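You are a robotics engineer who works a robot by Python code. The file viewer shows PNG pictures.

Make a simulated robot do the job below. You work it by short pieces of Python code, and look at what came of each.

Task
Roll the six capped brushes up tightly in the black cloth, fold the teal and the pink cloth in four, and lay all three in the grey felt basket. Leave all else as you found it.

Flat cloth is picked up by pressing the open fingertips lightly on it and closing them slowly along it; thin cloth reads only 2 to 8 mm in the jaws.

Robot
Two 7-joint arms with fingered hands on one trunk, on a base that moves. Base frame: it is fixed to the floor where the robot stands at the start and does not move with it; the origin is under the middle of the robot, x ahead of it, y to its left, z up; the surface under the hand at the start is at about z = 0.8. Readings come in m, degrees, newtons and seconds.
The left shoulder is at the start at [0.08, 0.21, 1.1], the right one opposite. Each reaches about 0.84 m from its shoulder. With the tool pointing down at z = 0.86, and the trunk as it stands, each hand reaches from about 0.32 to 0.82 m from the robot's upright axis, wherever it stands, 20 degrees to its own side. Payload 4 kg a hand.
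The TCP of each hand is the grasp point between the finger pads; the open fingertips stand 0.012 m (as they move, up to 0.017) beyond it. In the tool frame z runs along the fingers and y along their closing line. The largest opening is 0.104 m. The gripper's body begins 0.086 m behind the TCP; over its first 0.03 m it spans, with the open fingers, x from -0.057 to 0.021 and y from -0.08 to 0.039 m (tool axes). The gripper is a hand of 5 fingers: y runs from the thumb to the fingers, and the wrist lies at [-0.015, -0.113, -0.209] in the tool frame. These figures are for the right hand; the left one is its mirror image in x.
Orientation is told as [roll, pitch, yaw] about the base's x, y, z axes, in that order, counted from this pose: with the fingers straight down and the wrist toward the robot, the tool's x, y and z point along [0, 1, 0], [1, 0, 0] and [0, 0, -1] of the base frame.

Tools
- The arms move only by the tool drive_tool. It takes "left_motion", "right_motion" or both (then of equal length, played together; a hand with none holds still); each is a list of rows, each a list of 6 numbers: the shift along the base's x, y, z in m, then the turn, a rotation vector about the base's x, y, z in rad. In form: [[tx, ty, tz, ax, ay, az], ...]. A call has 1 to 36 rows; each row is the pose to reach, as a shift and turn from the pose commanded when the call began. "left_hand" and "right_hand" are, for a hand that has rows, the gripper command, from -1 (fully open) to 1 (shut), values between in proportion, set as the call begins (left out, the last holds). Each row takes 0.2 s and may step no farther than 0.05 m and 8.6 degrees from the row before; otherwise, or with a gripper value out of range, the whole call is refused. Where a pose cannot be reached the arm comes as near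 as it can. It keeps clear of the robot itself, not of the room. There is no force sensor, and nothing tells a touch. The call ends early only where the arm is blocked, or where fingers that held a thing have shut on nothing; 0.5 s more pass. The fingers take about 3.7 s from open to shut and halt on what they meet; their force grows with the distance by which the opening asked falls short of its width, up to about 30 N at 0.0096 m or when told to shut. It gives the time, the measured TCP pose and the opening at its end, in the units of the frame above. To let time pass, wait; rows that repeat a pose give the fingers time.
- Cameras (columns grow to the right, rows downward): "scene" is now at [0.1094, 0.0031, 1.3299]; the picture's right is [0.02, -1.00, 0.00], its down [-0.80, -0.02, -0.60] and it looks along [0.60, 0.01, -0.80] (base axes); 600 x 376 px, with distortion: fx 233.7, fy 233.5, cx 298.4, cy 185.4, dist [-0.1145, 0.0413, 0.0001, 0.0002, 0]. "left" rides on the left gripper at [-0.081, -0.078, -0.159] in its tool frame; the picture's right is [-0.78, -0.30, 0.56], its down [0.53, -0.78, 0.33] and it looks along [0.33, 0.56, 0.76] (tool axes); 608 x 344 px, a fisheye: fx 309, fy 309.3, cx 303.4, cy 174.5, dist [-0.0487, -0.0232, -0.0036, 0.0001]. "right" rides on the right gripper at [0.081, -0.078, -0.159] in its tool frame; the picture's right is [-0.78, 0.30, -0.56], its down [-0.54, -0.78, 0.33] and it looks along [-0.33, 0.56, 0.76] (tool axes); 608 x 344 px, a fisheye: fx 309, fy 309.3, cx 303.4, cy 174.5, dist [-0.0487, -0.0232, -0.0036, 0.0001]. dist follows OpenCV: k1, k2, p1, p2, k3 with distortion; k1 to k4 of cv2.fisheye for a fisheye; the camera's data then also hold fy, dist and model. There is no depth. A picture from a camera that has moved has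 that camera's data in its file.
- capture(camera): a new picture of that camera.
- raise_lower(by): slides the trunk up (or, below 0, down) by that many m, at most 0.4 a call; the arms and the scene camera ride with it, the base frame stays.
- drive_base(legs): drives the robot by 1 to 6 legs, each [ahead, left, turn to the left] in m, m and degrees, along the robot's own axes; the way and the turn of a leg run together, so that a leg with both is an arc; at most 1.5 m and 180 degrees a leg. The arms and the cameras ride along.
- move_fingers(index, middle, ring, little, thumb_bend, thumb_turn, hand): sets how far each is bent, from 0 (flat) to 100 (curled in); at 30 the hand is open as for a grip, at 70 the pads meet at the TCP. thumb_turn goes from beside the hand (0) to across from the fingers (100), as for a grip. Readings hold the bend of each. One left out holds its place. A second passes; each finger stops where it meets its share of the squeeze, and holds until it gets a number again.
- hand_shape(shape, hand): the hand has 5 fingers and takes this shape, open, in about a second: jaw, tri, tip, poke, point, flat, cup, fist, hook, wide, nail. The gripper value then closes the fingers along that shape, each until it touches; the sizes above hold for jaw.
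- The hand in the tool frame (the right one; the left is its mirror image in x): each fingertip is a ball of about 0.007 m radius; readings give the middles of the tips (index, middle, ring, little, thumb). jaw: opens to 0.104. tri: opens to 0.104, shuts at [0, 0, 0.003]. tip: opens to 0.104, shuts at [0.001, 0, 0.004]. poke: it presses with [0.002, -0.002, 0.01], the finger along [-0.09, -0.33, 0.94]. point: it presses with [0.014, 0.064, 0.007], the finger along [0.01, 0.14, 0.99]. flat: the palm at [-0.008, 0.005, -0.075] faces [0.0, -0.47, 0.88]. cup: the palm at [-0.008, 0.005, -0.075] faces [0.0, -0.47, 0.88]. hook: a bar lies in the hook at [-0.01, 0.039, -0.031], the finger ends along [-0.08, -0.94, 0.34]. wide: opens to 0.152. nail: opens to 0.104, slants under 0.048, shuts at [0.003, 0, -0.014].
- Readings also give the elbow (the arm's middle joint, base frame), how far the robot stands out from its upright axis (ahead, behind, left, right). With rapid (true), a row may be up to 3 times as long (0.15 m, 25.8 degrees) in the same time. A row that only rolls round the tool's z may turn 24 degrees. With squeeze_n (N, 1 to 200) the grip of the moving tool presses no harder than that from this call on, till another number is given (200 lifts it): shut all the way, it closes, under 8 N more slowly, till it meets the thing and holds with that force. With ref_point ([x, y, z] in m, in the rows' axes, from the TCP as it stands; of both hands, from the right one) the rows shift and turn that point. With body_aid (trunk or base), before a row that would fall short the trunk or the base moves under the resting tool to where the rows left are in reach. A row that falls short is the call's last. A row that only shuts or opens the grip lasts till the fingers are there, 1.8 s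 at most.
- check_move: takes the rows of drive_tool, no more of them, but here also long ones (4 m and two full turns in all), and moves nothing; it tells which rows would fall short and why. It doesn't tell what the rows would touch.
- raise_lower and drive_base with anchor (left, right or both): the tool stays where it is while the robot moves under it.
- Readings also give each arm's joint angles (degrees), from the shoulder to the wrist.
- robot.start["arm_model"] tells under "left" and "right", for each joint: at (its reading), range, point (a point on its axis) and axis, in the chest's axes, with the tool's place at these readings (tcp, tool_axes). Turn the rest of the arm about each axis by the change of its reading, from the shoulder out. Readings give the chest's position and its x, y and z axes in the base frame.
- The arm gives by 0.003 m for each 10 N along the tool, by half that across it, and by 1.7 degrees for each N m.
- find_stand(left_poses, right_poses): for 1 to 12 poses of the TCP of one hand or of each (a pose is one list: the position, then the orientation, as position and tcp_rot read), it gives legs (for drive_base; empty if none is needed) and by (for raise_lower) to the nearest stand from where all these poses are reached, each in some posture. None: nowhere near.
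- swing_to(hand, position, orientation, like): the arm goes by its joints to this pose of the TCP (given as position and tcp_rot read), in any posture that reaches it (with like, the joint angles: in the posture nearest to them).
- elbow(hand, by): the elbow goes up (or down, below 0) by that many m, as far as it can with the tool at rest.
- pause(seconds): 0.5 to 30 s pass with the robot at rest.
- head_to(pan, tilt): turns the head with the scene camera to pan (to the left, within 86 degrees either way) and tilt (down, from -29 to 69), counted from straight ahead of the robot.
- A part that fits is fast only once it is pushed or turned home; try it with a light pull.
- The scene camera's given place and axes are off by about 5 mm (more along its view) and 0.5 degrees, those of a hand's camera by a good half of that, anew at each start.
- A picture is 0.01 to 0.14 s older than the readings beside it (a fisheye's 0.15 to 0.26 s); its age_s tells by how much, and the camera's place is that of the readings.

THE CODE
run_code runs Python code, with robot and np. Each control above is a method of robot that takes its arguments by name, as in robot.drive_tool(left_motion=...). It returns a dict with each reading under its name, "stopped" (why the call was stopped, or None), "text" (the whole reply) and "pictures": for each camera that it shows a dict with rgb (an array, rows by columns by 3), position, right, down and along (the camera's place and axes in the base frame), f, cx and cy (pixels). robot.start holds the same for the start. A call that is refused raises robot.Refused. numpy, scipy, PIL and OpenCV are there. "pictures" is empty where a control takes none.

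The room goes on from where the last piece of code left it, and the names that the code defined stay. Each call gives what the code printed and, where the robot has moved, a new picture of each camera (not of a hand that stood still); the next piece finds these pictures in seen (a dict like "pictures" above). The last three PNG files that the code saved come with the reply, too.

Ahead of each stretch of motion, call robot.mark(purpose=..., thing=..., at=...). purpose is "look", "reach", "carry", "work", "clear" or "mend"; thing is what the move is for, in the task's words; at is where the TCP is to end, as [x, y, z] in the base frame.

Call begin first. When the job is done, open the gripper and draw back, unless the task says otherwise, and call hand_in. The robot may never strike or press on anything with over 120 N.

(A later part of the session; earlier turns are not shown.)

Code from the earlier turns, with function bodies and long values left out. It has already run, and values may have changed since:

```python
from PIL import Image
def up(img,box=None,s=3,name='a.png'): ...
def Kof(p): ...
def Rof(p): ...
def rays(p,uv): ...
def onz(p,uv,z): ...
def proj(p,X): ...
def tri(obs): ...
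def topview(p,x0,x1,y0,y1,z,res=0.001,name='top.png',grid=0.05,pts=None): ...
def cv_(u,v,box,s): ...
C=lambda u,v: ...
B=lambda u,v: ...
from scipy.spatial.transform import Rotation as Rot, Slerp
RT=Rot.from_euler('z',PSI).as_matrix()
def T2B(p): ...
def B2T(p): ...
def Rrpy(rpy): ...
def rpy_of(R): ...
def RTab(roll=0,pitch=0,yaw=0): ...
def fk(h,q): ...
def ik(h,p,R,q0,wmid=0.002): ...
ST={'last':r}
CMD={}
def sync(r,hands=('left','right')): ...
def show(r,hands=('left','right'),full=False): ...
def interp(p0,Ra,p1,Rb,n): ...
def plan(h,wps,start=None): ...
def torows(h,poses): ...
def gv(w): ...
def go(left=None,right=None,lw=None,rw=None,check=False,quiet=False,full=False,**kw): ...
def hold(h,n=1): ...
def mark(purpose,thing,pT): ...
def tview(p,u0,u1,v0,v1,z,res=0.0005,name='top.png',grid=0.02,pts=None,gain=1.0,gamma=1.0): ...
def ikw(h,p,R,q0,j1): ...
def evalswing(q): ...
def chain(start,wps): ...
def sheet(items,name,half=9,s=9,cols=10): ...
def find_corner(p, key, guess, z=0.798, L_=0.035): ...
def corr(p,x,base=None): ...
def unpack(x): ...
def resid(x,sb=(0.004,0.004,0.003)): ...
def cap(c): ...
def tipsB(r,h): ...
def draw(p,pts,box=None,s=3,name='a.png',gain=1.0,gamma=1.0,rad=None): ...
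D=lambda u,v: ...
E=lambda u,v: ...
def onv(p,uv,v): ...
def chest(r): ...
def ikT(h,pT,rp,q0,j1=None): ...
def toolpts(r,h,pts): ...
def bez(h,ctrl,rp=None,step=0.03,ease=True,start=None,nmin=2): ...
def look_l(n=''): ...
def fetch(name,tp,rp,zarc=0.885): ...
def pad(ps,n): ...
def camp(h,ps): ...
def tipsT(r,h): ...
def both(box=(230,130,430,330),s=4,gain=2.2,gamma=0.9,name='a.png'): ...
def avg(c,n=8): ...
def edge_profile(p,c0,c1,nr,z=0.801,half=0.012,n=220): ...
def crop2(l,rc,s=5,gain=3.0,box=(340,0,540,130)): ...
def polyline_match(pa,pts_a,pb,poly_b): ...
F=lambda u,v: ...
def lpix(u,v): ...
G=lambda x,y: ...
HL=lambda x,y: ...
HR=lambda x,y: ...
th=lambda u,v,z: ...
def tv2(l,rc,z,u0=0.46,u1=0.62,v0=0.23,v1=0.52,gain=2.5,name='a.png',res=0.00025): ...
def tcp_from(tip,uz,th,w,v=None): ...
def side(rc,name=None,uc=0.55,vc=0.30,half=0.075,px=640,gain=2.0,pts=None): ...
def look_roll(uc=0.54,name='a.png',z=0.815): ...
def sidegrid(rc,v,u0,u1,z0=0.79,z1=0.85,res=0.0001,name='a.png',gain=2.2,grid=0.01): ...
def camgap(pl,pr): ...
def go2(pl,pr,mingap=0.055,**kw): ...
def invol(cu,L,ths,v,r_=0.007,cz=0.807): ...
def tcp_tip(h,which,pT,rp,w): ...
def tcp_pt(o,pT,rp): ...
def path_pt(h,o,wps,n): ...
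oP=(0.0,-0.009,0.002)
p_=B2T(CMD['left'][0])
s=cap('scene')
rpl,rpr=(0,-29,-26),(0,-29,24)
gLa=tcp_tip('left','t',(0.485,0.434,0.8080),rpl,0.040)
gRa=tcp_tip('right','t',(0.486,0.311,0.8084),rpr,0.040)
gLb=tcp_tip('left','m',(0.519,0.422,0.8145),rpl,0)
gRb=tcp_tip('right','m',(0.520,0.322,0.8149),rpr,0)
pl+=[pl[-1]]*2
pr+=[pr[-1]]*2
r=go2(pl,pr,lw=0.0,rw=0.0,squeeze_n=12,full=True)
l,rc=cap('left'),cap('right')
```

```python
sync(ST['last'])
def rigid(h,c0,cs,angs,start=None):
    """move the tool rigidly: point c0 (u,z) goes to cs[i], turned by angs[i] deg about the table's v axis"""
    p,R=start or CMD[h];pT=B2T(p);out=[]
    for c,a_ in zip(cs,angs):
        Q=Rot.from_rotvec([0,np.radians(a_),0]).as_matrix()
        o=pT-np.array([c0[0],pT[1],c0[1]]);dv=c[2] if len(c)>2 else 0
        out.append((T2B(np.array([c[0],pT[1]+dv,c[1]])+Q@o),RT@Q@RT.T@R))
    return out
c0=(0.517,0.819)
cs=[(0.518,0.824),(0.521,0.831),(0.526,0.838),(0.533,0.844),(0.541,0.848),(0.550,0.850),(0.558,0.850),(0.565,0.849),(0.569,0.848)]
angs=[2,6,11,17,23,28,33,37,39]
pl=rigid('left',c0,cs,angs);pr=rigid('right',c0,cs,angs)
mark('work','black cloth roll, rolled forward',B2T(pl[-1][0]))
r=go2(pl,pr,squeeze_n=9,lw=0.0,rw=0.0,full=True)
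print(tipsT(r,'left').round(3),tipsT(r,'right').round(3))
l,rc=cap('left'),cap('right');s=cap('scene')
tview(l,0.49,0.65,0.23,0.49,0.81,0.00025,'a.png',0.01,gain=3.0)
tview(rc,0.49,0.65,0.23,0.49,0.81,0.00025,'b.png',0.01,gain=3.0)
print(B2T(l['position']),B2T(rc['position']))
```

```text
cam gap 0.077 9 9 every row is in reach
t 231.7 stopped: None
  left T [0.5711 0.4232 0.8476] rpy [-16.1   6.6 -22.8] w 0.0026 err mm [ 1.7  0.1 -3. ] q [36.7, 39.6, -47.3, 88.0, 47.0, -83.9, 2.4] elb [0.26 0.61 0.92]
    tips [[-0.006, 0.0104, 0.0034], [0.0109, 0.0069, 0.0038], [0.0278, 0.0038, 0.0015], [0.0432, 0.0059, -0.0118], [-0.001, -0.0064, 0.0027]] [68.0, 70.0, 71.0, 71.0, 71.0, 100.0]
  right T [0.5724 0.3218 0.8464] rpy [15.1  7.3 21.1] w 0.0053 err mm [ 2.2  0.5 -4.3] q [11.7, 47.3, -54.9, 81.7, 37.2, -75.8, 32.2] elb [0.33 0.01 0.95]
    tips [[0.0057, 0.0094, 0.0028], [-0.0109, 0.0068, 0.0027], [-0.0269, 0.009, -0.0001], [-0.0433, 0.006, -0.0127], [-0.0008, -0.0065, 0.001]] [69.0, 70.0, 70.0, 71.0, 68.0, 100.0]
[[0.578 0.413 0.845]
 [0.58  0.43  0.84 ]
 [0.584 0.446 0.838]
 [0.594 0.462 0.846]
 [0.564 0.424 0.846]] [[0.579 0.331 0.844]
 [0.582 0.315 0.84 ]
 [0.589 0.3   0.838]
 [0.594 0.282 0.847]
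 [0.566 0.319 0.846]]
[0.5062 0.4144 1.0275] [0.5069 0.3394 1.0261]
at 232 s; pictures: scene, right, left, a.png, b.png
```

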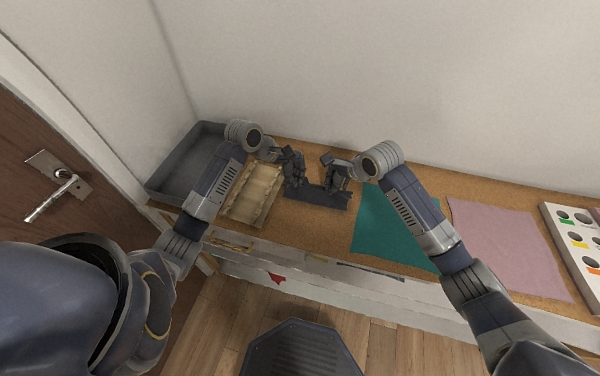

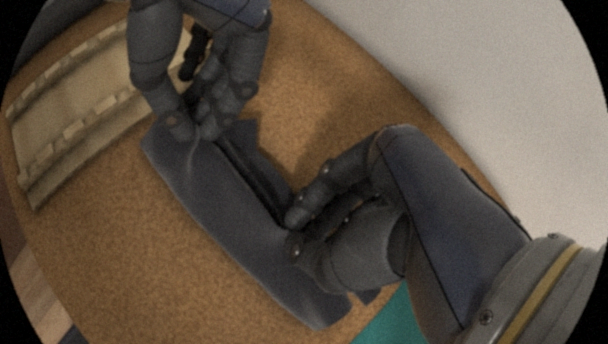

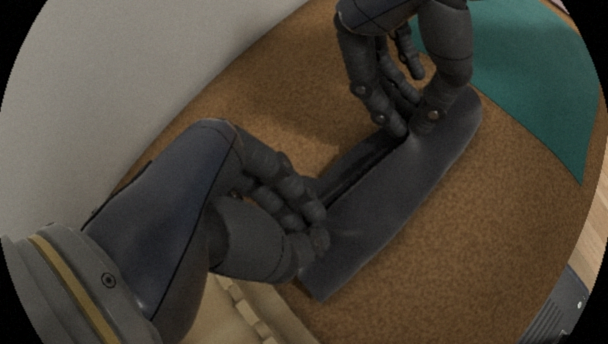

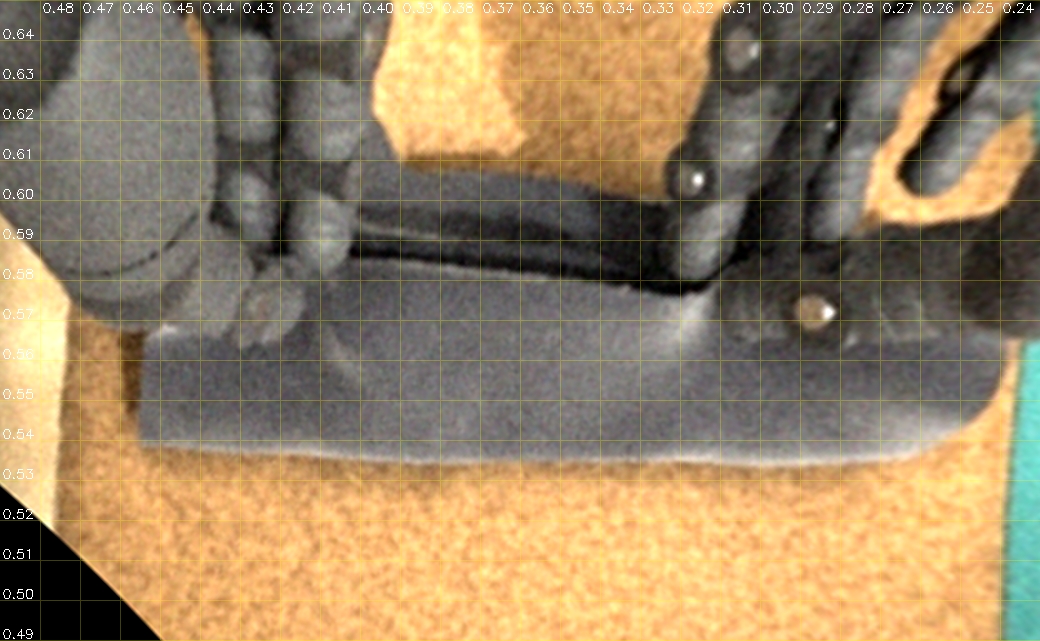

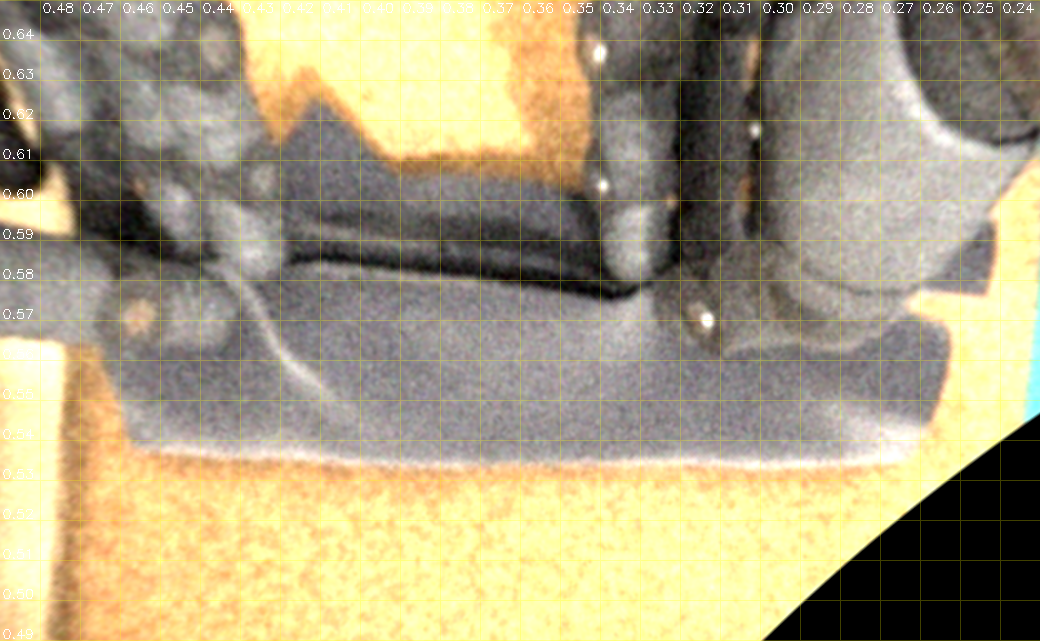

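```python
sync(ST['last'])
mark('clear','black cloth roll',(0.56,0.41,0.89))
pl=plan('left',[((0.569,0.4232,0.846),None,0.001,3)]);pr=plan('right',[((0.570,0.3218,0.845),None,0.001,3)])
pl+=bez('left',[(0.568,0.428,0.89),(0.555,0.44,0.90)],(0,0,-12),0.02,start=pl[-1],nmin=9)
pr+=bez('right',[(0.572,0.315,0.885),(0.61,0.30,0.885),(0.615,0.335,0.862)],(0,-4,82),0.02,start=pr[-1])
r=go2(pl,pr,lw=0.05,rw=0.05)
l,rc=cap('left'),cap('right');s=cap('scene')
tview(l,0.50,0.66,0.23,0.49,0.81,0.00025,'a.png',0.01,gain=3.0)
tview(rc,0.50,0.66,0.23,0.49,0.81,0.00025,'b.png',0.01,gain=3.0)
side(rc,'c.png',0.575,0.29,0.06,1000,2.6)
print(B2T(l['position']),B2T(rc['position']))
```

```text
cam gap 0.078 12 14 every row is in reach
t 235.8 stopped: None
  left T [0.5545 0.44   0.8995] rpy [ -0.2   0.2 -11.9] w 0.0484 err mm [-0.5  0.  -0.5] q [37.8, 38.7, -52.4, 107.1, 26.2, -91.1, 16.1] elb [0.25 0.61 0.92]
  right T [0.615  0.3345 0.8624] rpy [-0.2 -4.3 81.8] w 0.0484 err mm [-0.  -0.5  0.4] q [6.9, 59.3, -51.0, 57.0, 73.0, -71.5, -49.2] elb [0.38 0.03 1.  ]
[0.4636 0.378  1.0561] [0.5205 0.2576 1.0106]
at 236 s; pictures: scene, right, left, a.png, b.png, c.png
```

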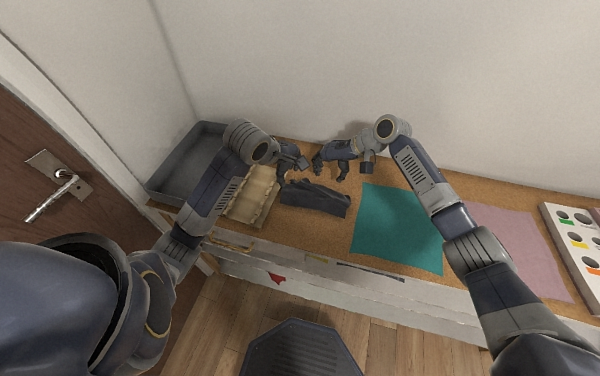

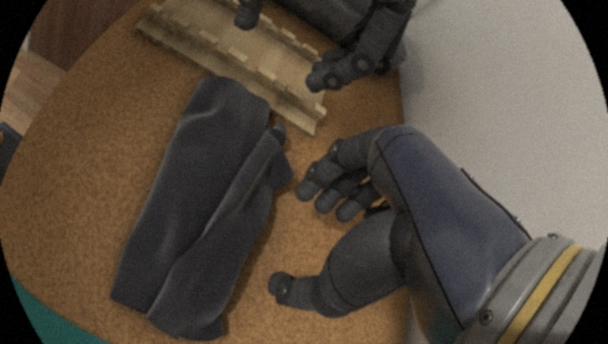

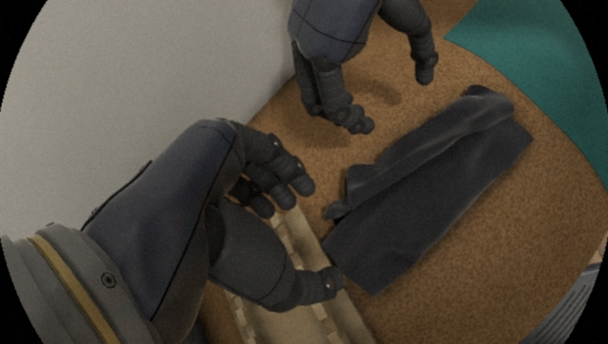

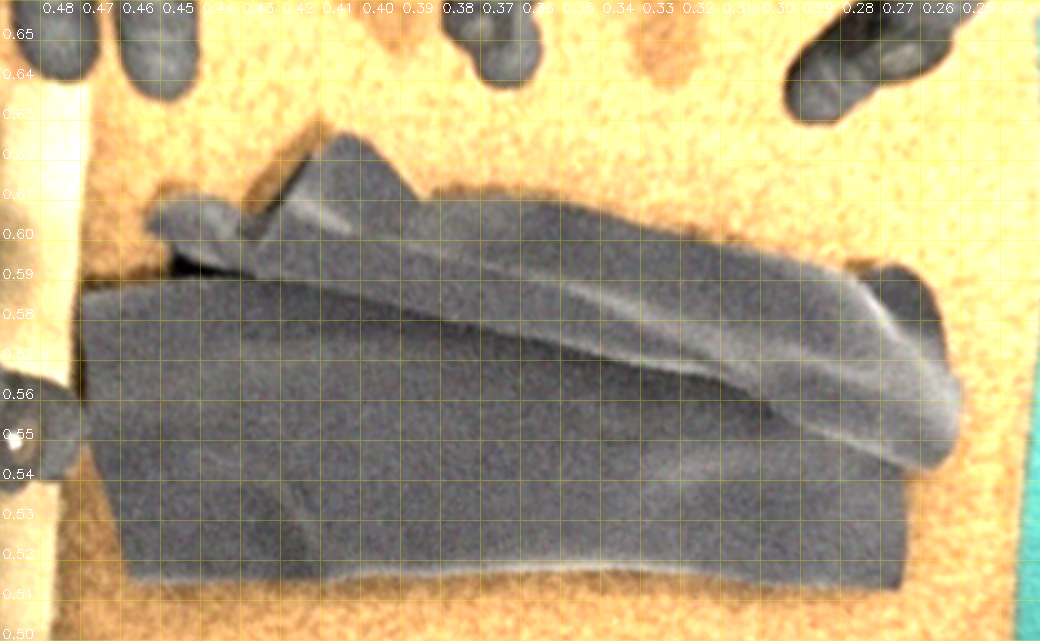

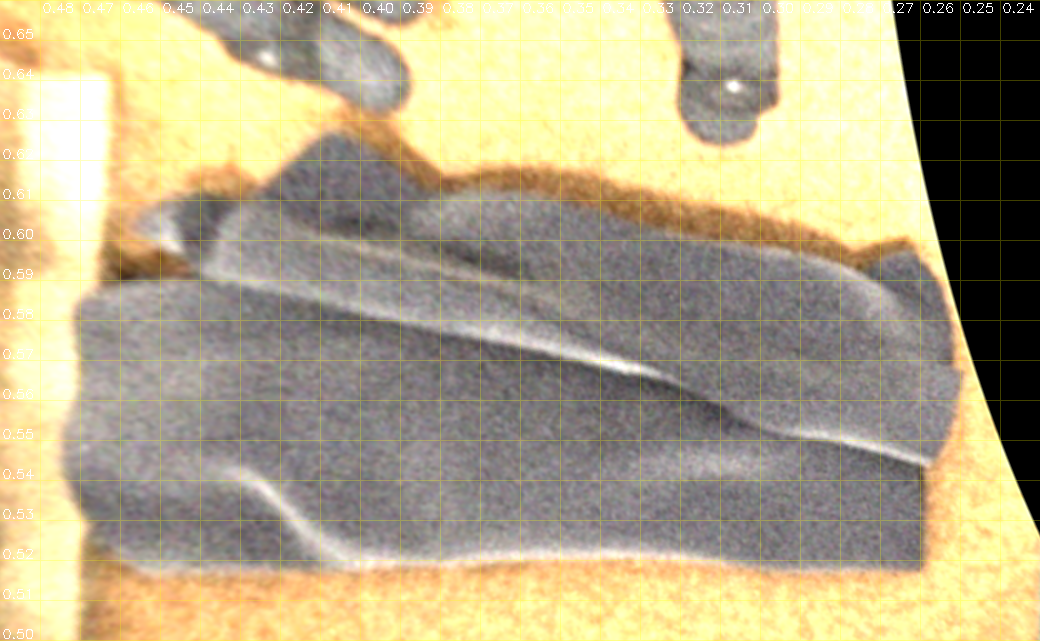

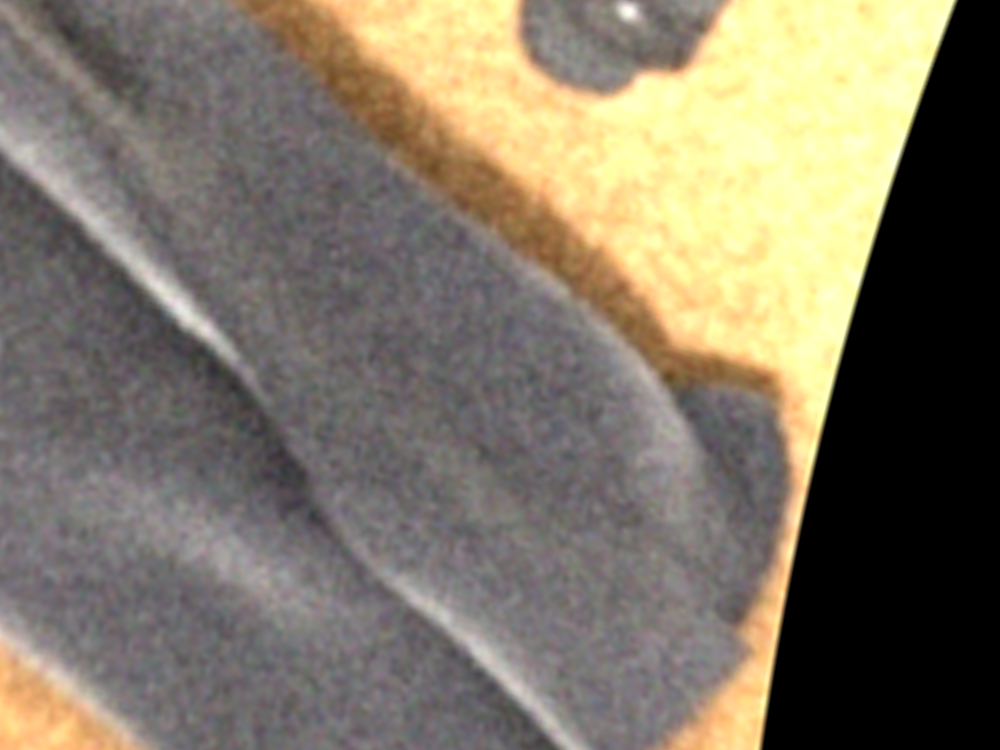

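```python
mark('work','black cloth, tail swept forward',(0.64,0.362,0.817))
pl=bez('left',[(0.48,0.465,0.925)],(0,0,-12),0.025,nmin=6)
pr=hold('right',2)+bez('right',[(0.575,0.35,0.868),(0.552,0.362,0.862),(0.552,0.362,0.8315)],(0,0,76),0.02)
r=go2(pl,pr,lw=0.08,rw=0.05)
pr=plan('right',[((0.572,0.362,0.8305),None,0.011),((0.59,0.362,0.8275),None,0.012),((0.61,0.362,0.820),None,0.012),((0.645,0.362,0.8165),(0,0,84),0.012)])
go(right=pr,check=True)
r=go(right=pr)
l,rc=cap('left'),cap('right');s=cap('scene')
tview(l,0.50,0.69,0.23,0.49,0.805,0.00025,'a.png',0.01,gain=3.0)
tview(rc,0.50,0.69,0.23,0.49,0.805,0.00025,'b.png',0.01,gain=3.0)
print(B2T(l['position']),B2T(rc['position']))
```

```text
cam gap 0.147 6 8 every row is in reach
t 237.9 stopped: None
  left T [0.4798 0.4646 0.9242] rpy [ -0.2   0.1 -11.9] w 0.0821 err mm [-0.2 -0.4 -0.8] q [48.0, 33.0, -53.1, 123.7, 28.3, -101.9, 13.6] elb [0.21 0.61 0.9 ]
  right T [0.5519 0.3617 0.8323] rpy [-0.3 -0.2 76.1] w 0.049 err mm [-0.1 -0.3  0.8] q [8.3, 51.8, -58.6, 72.3, 60.6, -68.5, -29.5] elb [0.35 0.02 0.97]
9 rows every row is in reach
right fingertips at the last pose, as now bent (base frame): [[0.686, 0.311, 0.813], [0.703, 0.307, 0.813], [0.718, 0.304, 0.817], [0.734, 0.303, 0.829], [0.677, 0.247, 0.814]]
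t 240.3 stopped: None
  right T [0.6462 0.3633 0.824 ] rpy [-0.2 -0.8 84. ] w 0.0509 err mm [1.2 1.3 7.5] q [-5.6, 65.4, -48.8, 33.1, 75.3, -67.4, -60.6] elb [0.39 0.08 1.02]
[0.3899 0.4028 1.0805] [0.5559 0.2929 0.9777]
at 241 s; pictures: scene, right, left, a.png, b.png
```

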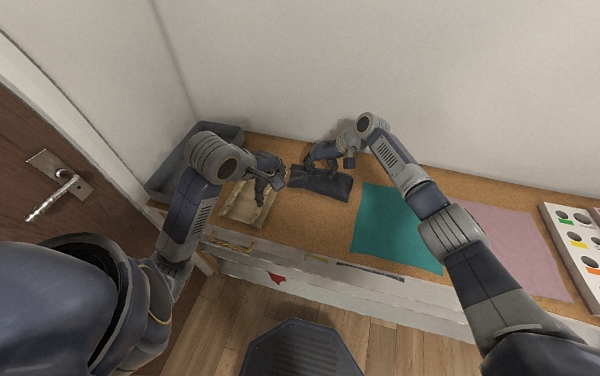

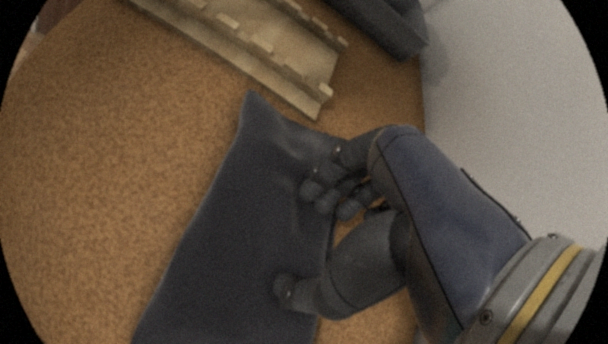

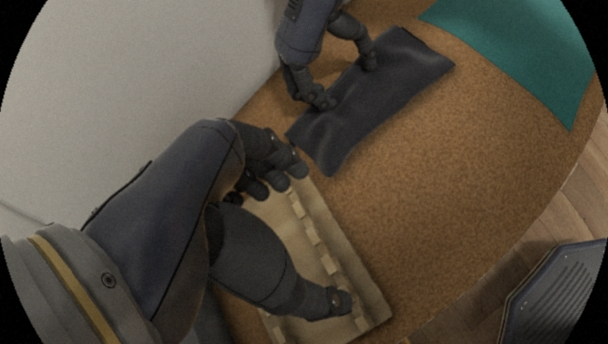

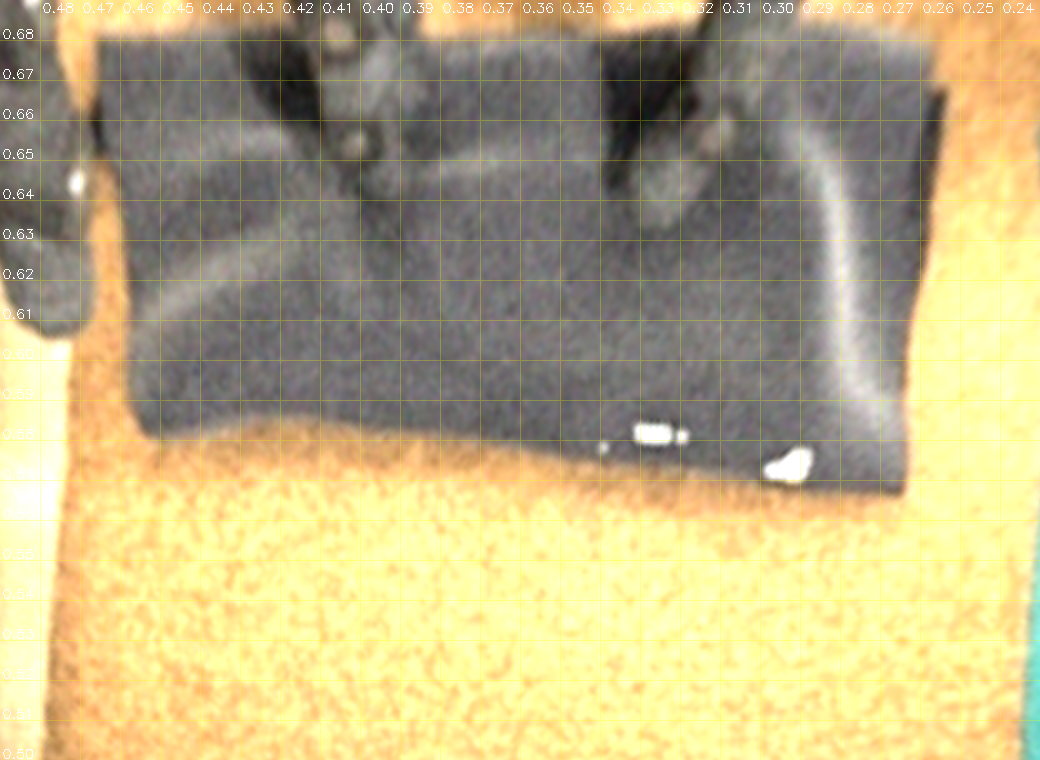

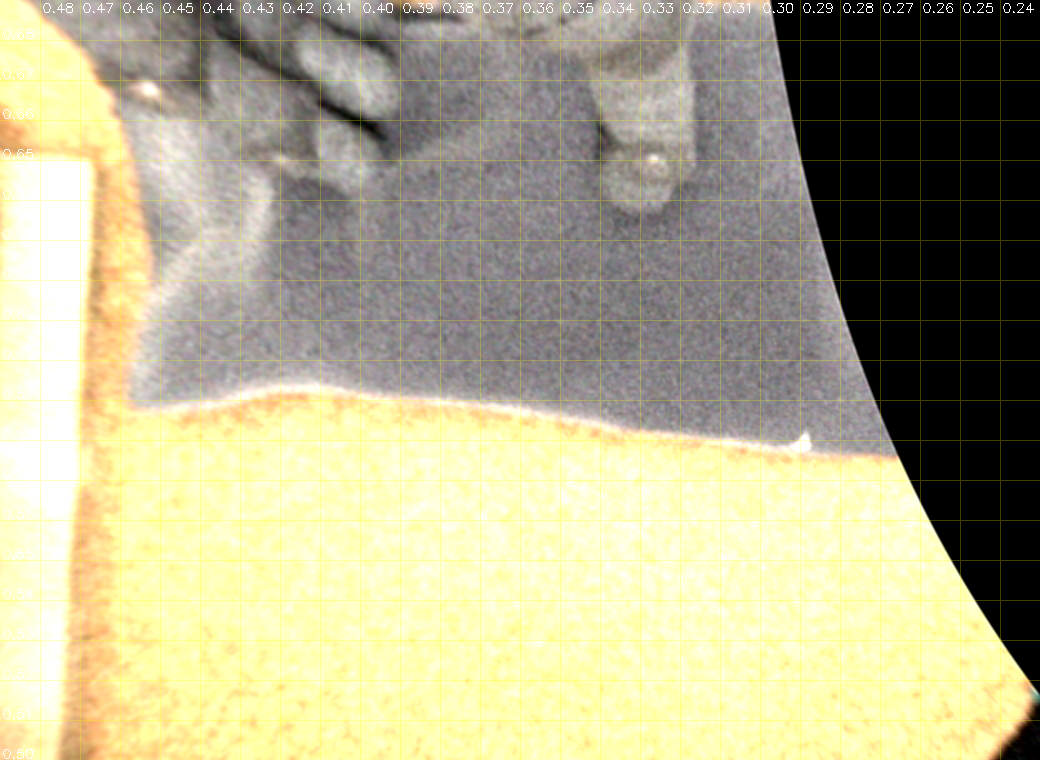

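```python
mark('mend','black cloth roll, hand lifted off',(0.655,0.34,0.865))
pr=plan('right',[((0.646,0.3625,0.832),None,0.008),((0.66,0.335,0.868),None,0.016)])
r=go(right=pr)
l,rc=cap('left'),cap('right');s=cap('scene')
tview(l,0.54,0.72,0.23,0.49,0.81,0.00025,'a.png',0.01,gain=3.0)
tview(rc,0.54,0.72,0.23,0.49,0.81,0.00025,'b.png',0.01,gain=3.0)
draw(rc,None,(100,60,400,344),4,'c.png',2.6,0.9)
print(B2T(l['position']),B2T(rc['position']))
```

```text
t 242.2 stopped: None
  right T [0.6604 0.3352 0.8684] rpy [-0.1 -0.2 84. ] w 0.05 err mm [0.4 0.2 0.4] q [-1.7, 69.6, -49.6, 35.7, 76.9, -73.2, -59.1] elb [0.4  0.06 1.04]
[0.3892 0.4031 1.0808] [0.5701 0.2654 1.0226]
at 242 s; pictures: scene, right, a.png, b.png, c.png
```

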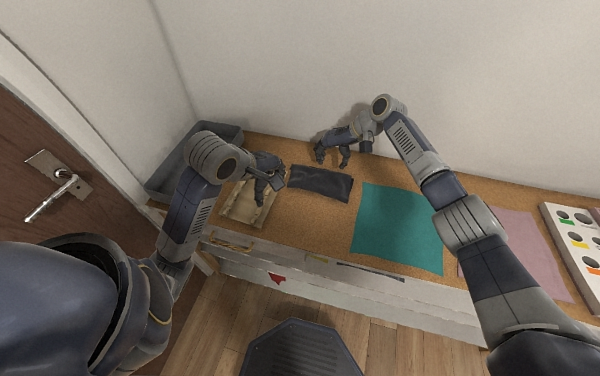

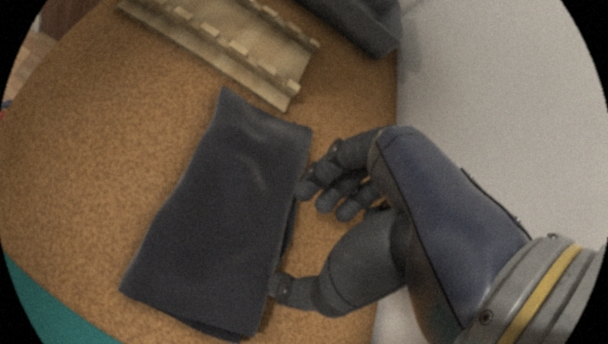

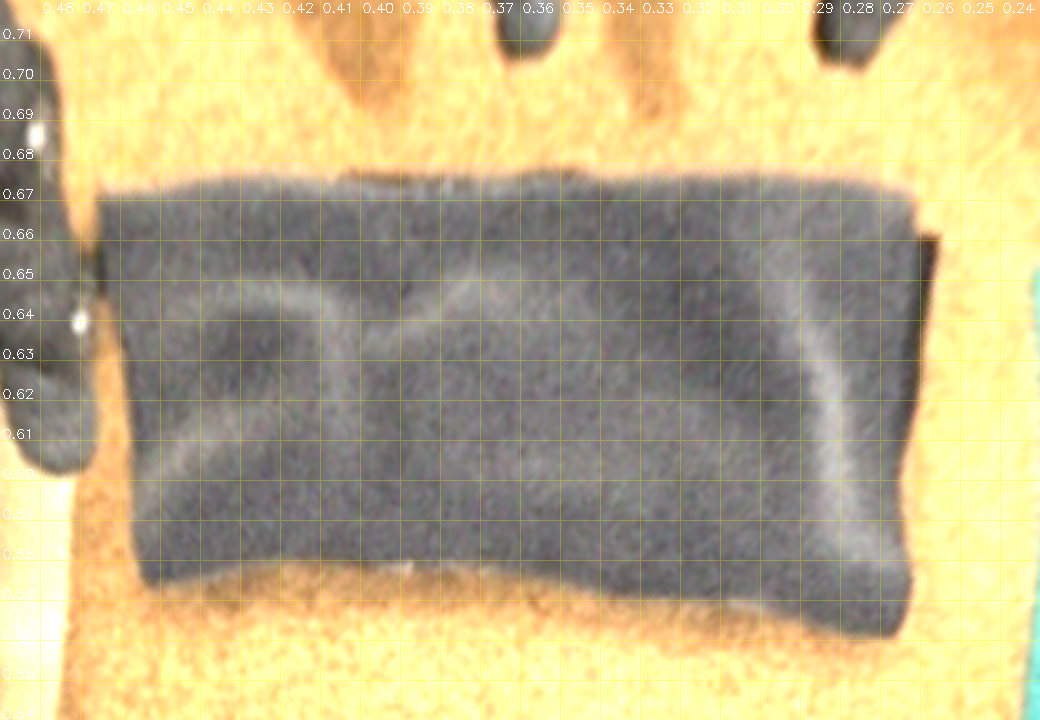

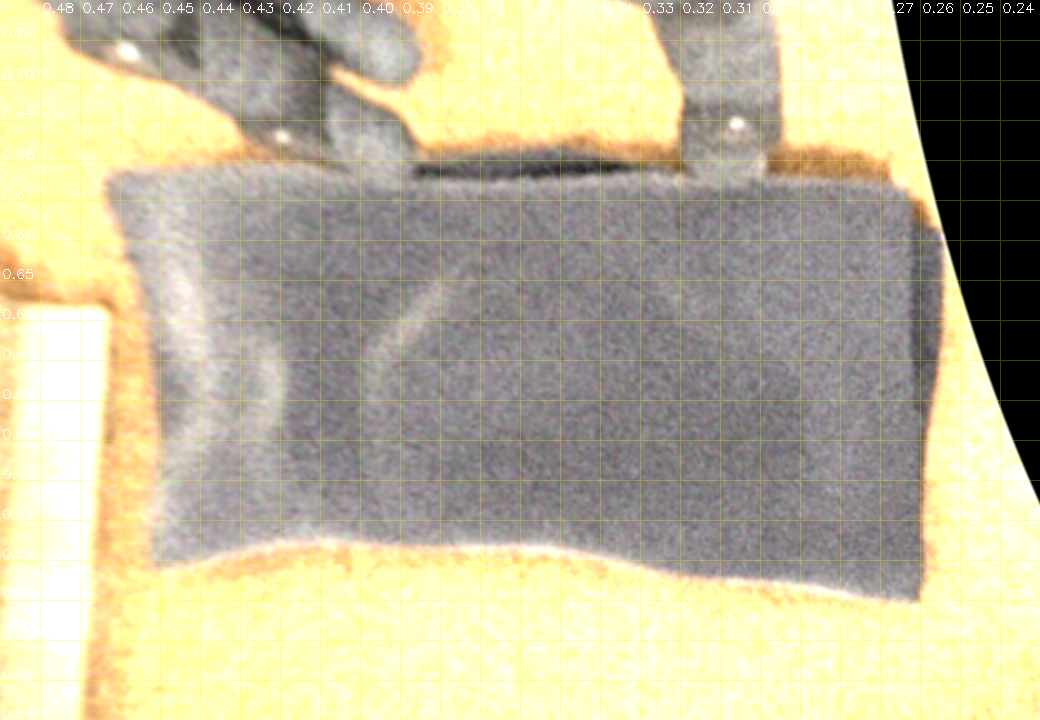

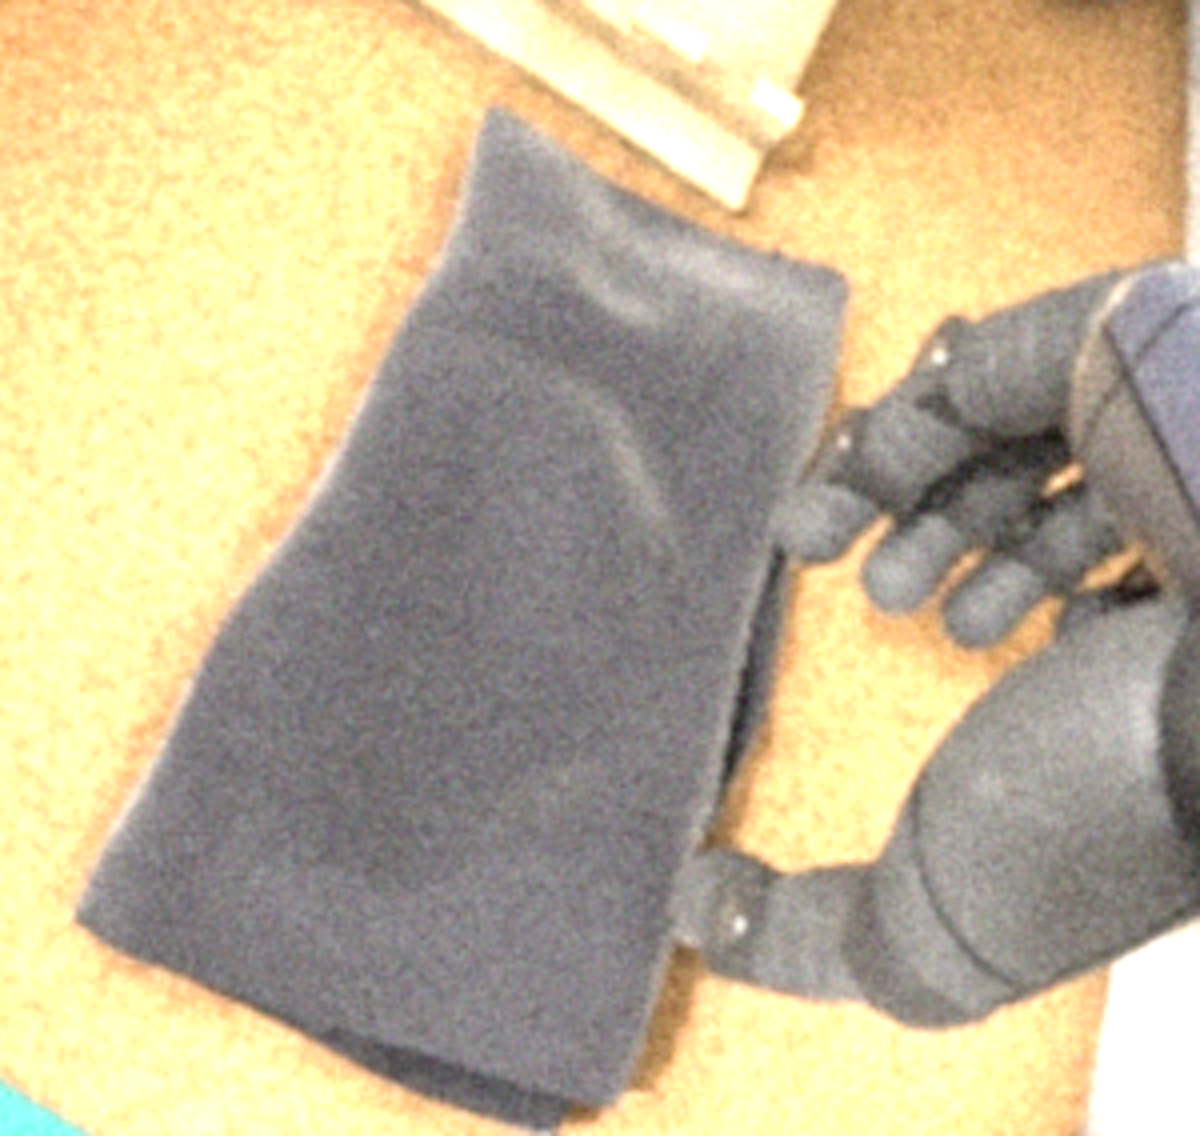

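```python
mark('reach','black cloth, top of the roll',(0.619,0.362,0.8217))
pr=bez('right',[(0.66,0.26,0.89),(0.64,0.15,0.875)],(0,-42,70),0.03,nmin=9)
pl=hold('left',2)+bez('left',[(0.55,0.42,0.915),(0.619,0.362,0.89),(0.619,0.362,0.831)],(0,0,-3),0.025)
pl+=plan('left',[((0.619,0.362,0.8217),None,0.005)],start=pl[-1])
r=go2(pl,pr,lw=0.039,rw=0.03,full=True)
print(tipsT(r,'left').round(4))
l,rc=cap('left'),cap('right')
tview(l,0.54,0.72,0.23,0.49,0.81,0.00025,'a.png',0.01,gain=3.0)
side(rc,'b.png',0.625,0.30,0.075,1000,2.2)
```

```text
cam gap 0.245 16 9 every row is in reach
t 246.5 stopped: None
  left T [0.6192 0.3614 0.823 ] rpy [-0.   0.1 -3.1] w 0.0387 err mm [ 0.2 -0.6  1.3] q [20.0, 41.0, -55.8, 85.2, 13.2, -77.4, 35.4] elb [0.29 0.57 0.93]
    tips [[-0.0066, 0.0259, 0.0037], [0.0109, 0.0261, 0.0045], [0.027, 0.028, 0.0009], [0.0424, 0.0293, -0.0117], [-0.0003, -0.0266, 0.0033]] [55.0, 55.0, 54.0, 55.0, 55.0, 100.0]
  right T [0.6405 0.1495 0.8746] rpy [  0.1 -42.   69.7] w 0.0311 err mm [ 0.5 -0.5 -0.4] q [32.4, 40.8, -30.6, 56.4, 97.5, -77.4, -84.6] elb [ 0.28 -0.04  0.92]
    tips [[0.0059, 0.0215, 0.0036], [-0.0108, 0.022, 0.0037], [-0.027, 0.0223, 0.0002], [-0.0426, 0.0249, -0.0122], [-0.0007, -0.0221, 0.0021]] [59.0, 58.0, 59.0, 58.0, 58.0, 100.0]
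[[0.6447 0.3534 0.8193]
 [0.6458 0.3709 0.8185]
 [0.6486 0.3868 0.8221]
 [0.6507 0.4022 0.8346]
 [0.5926 0.3625 0.8197]]
at 247 s; pictures: scene, right, left, a.png, b.png
```

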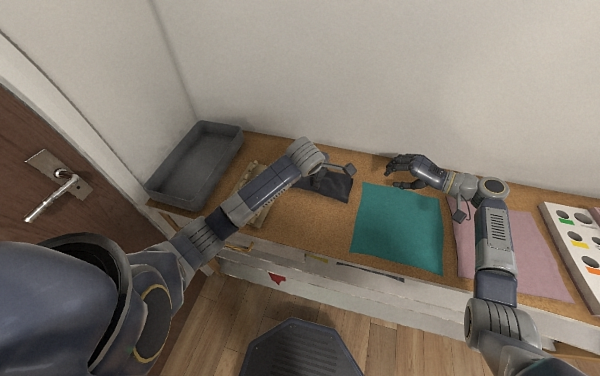

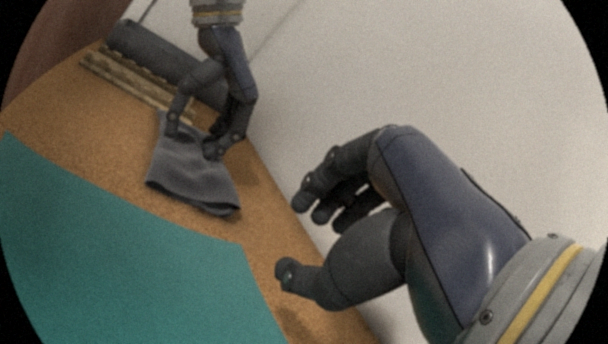

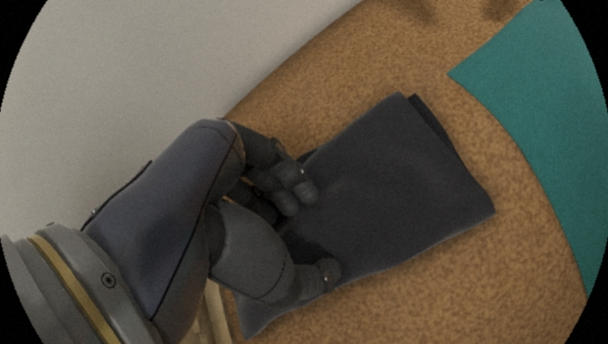

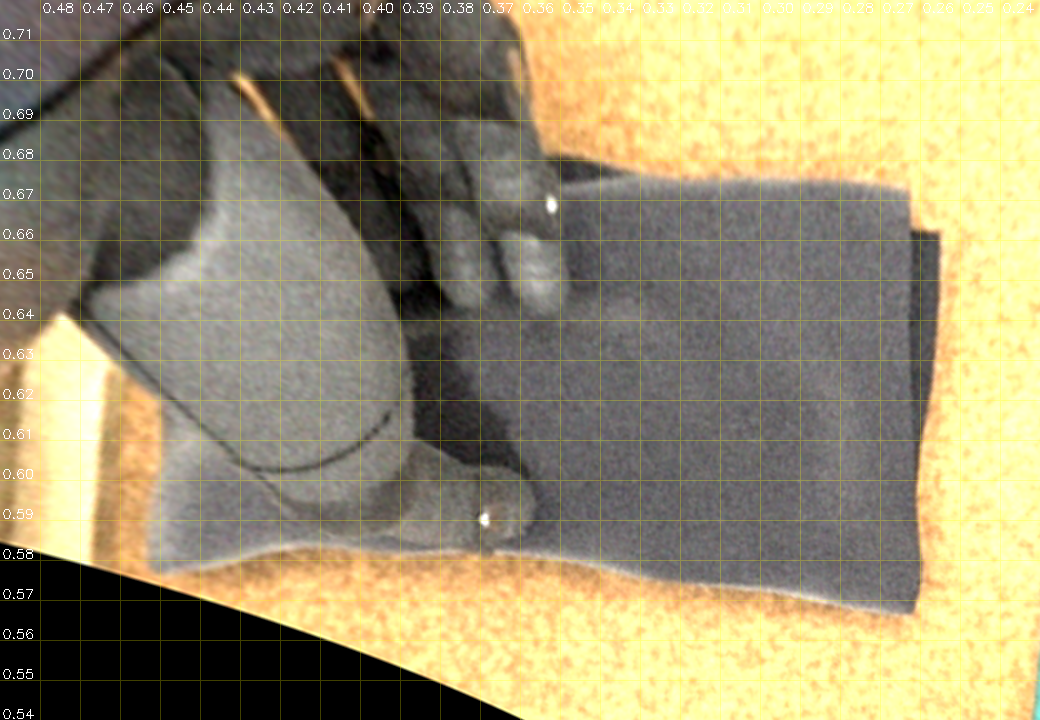

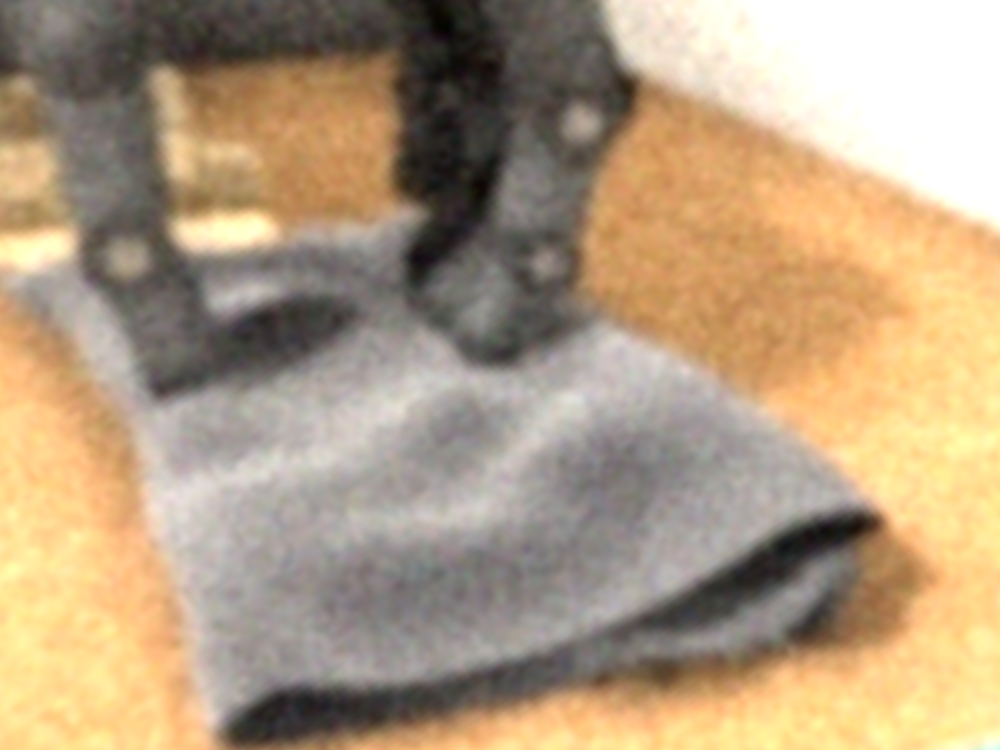

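```python
pl=plan('left',[((0.6175,0.362,0.8208),None,0.01),((0.603,0.363,0.8208),None,0.01,6)]);pl+=[pl[-1]]*2
r=go(left=pl,lw=0.0,squeeze_n=14,full=True)
print(tipsT(r,'left').round(4))
l,rc=cap('left'),cap('right')
tview(l,0.54,0.72,0.23,0.49,0.81,0.00025,'a.png',0.01,gain=3.0)
side(rc,'b.png',0.625,0.30,0.075,1000,2.2)
```

```text
t 249.0 stopped: None
  left T [0.6038 0.3617 0.823 ] rpy [-0.   0.2 -3.1] w 0.0 err mm [ 0.8 -1.3  2.2] q [21.4, 38.7, -56.6, 88.8, 11.9, -78.9, 35.5] elb [0.28 0.57 0.92]
    tips [[-0.0059, 0.0037, 0.0031], [0.0115, 0.0017, 0.0051], [0.0279, 0.0, 0.001], [0.0421, 0.0019, -0.0118], [-0.0002, -0.0107, 0.0033]] [69.0, 71.0, 72.0, 72.0, 70.0, 100.0]
[[0.6072 0.3556 0.8199]
 [0.6061 0.3731 0.8179]
 [0.6053 0.3896 0.822 ]
 [0.608  0.4036 0.8348]
 [0.5931 0.3621 0.8197]]
at 249 s; pictures: scene, left, a.png, b.png
```

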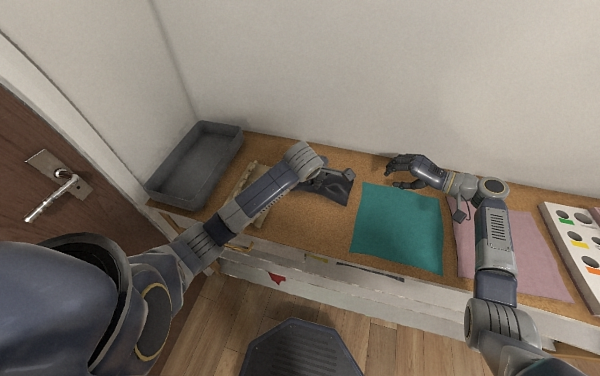

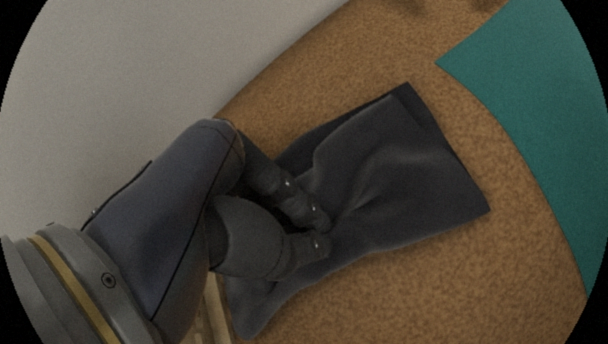

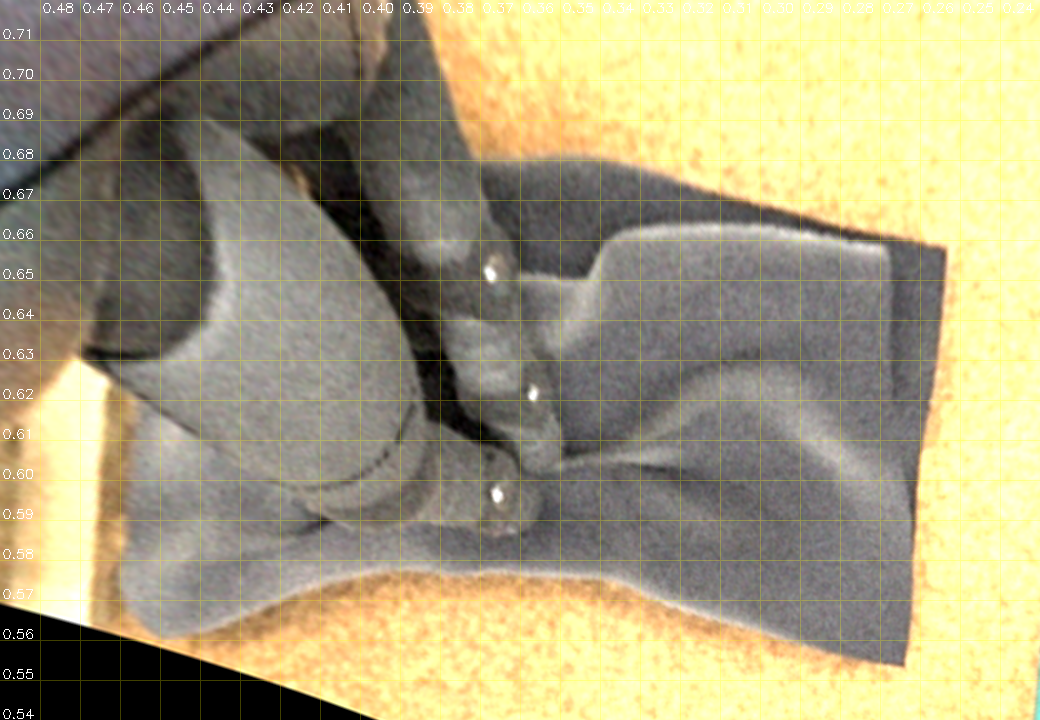

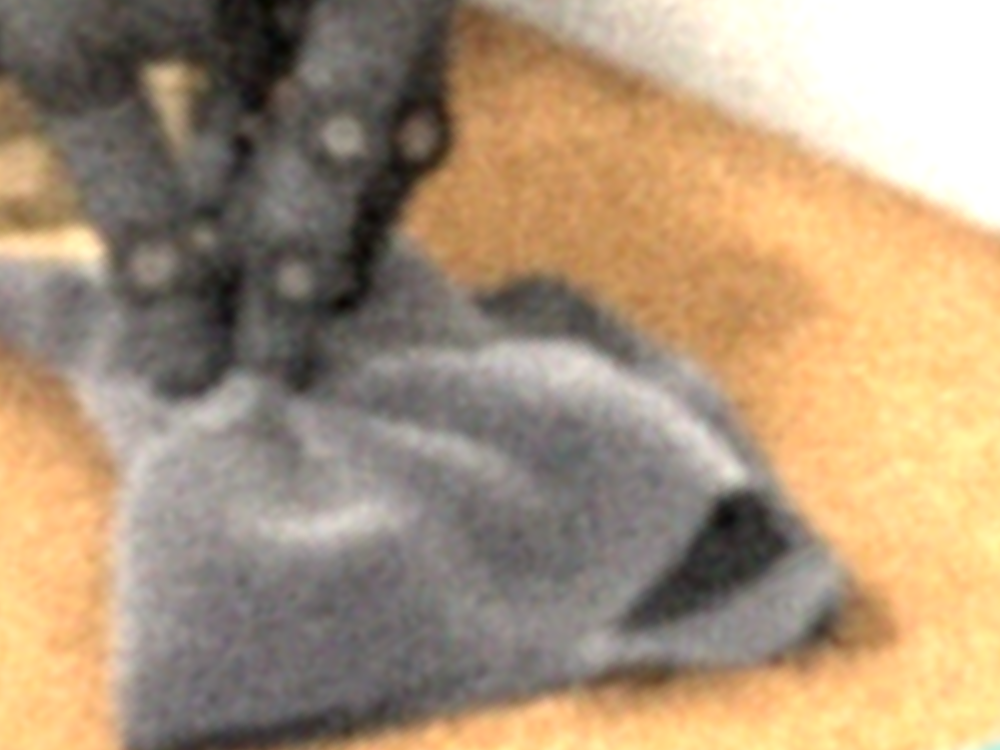

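```python
pl=plan('left',[((0.604,0.363,0.8265),None,0.01),((0.6085,0.363,0.837),None,0.012),((0.617,0.363,0.847),None,0.014),((0.628,0.363,0.8495),None,0.014),((0.637,0.363,0.845),None,0.012)])
mark('work','black cloth roll, brushes heaped',(0.637,0.363,0.845))
r=go(left=pl,full=True)
l,rc=cap('left'),cap('right')
tview(l,0.54,0.72,0.23,0.49,0.81,0.00025,'a.png',0.01,gain=3.0)
side(rc,'b.png',0.625,0.30,0.075,1000,2.2)
```

```text
t 251.3 stopped: None
  left T [0.6368 0.362  0.8441] rpy [ 0.   0.3 -3.1] w 0.0 err mm [-0.2 -1.  -0.9] q [17.5, 45.2, -52.8, 82.4, 15.9, -78.9, 34.2] elb [0.31 0.57 0.94]
    tips [[-0.0072, 0.005, 0.0051], [0.0107, 0.0026, 0.0029], [0.0282, 0.0035, 0.0017], [0.042, 0.0059, -0.0116], [0.0006, -0.0032, 0.0004]] [69.0, 71.0, 71.0, 71.0, 71.0, 100.0]
at 251 s; pictures: scene, left, a.png, b.png
```

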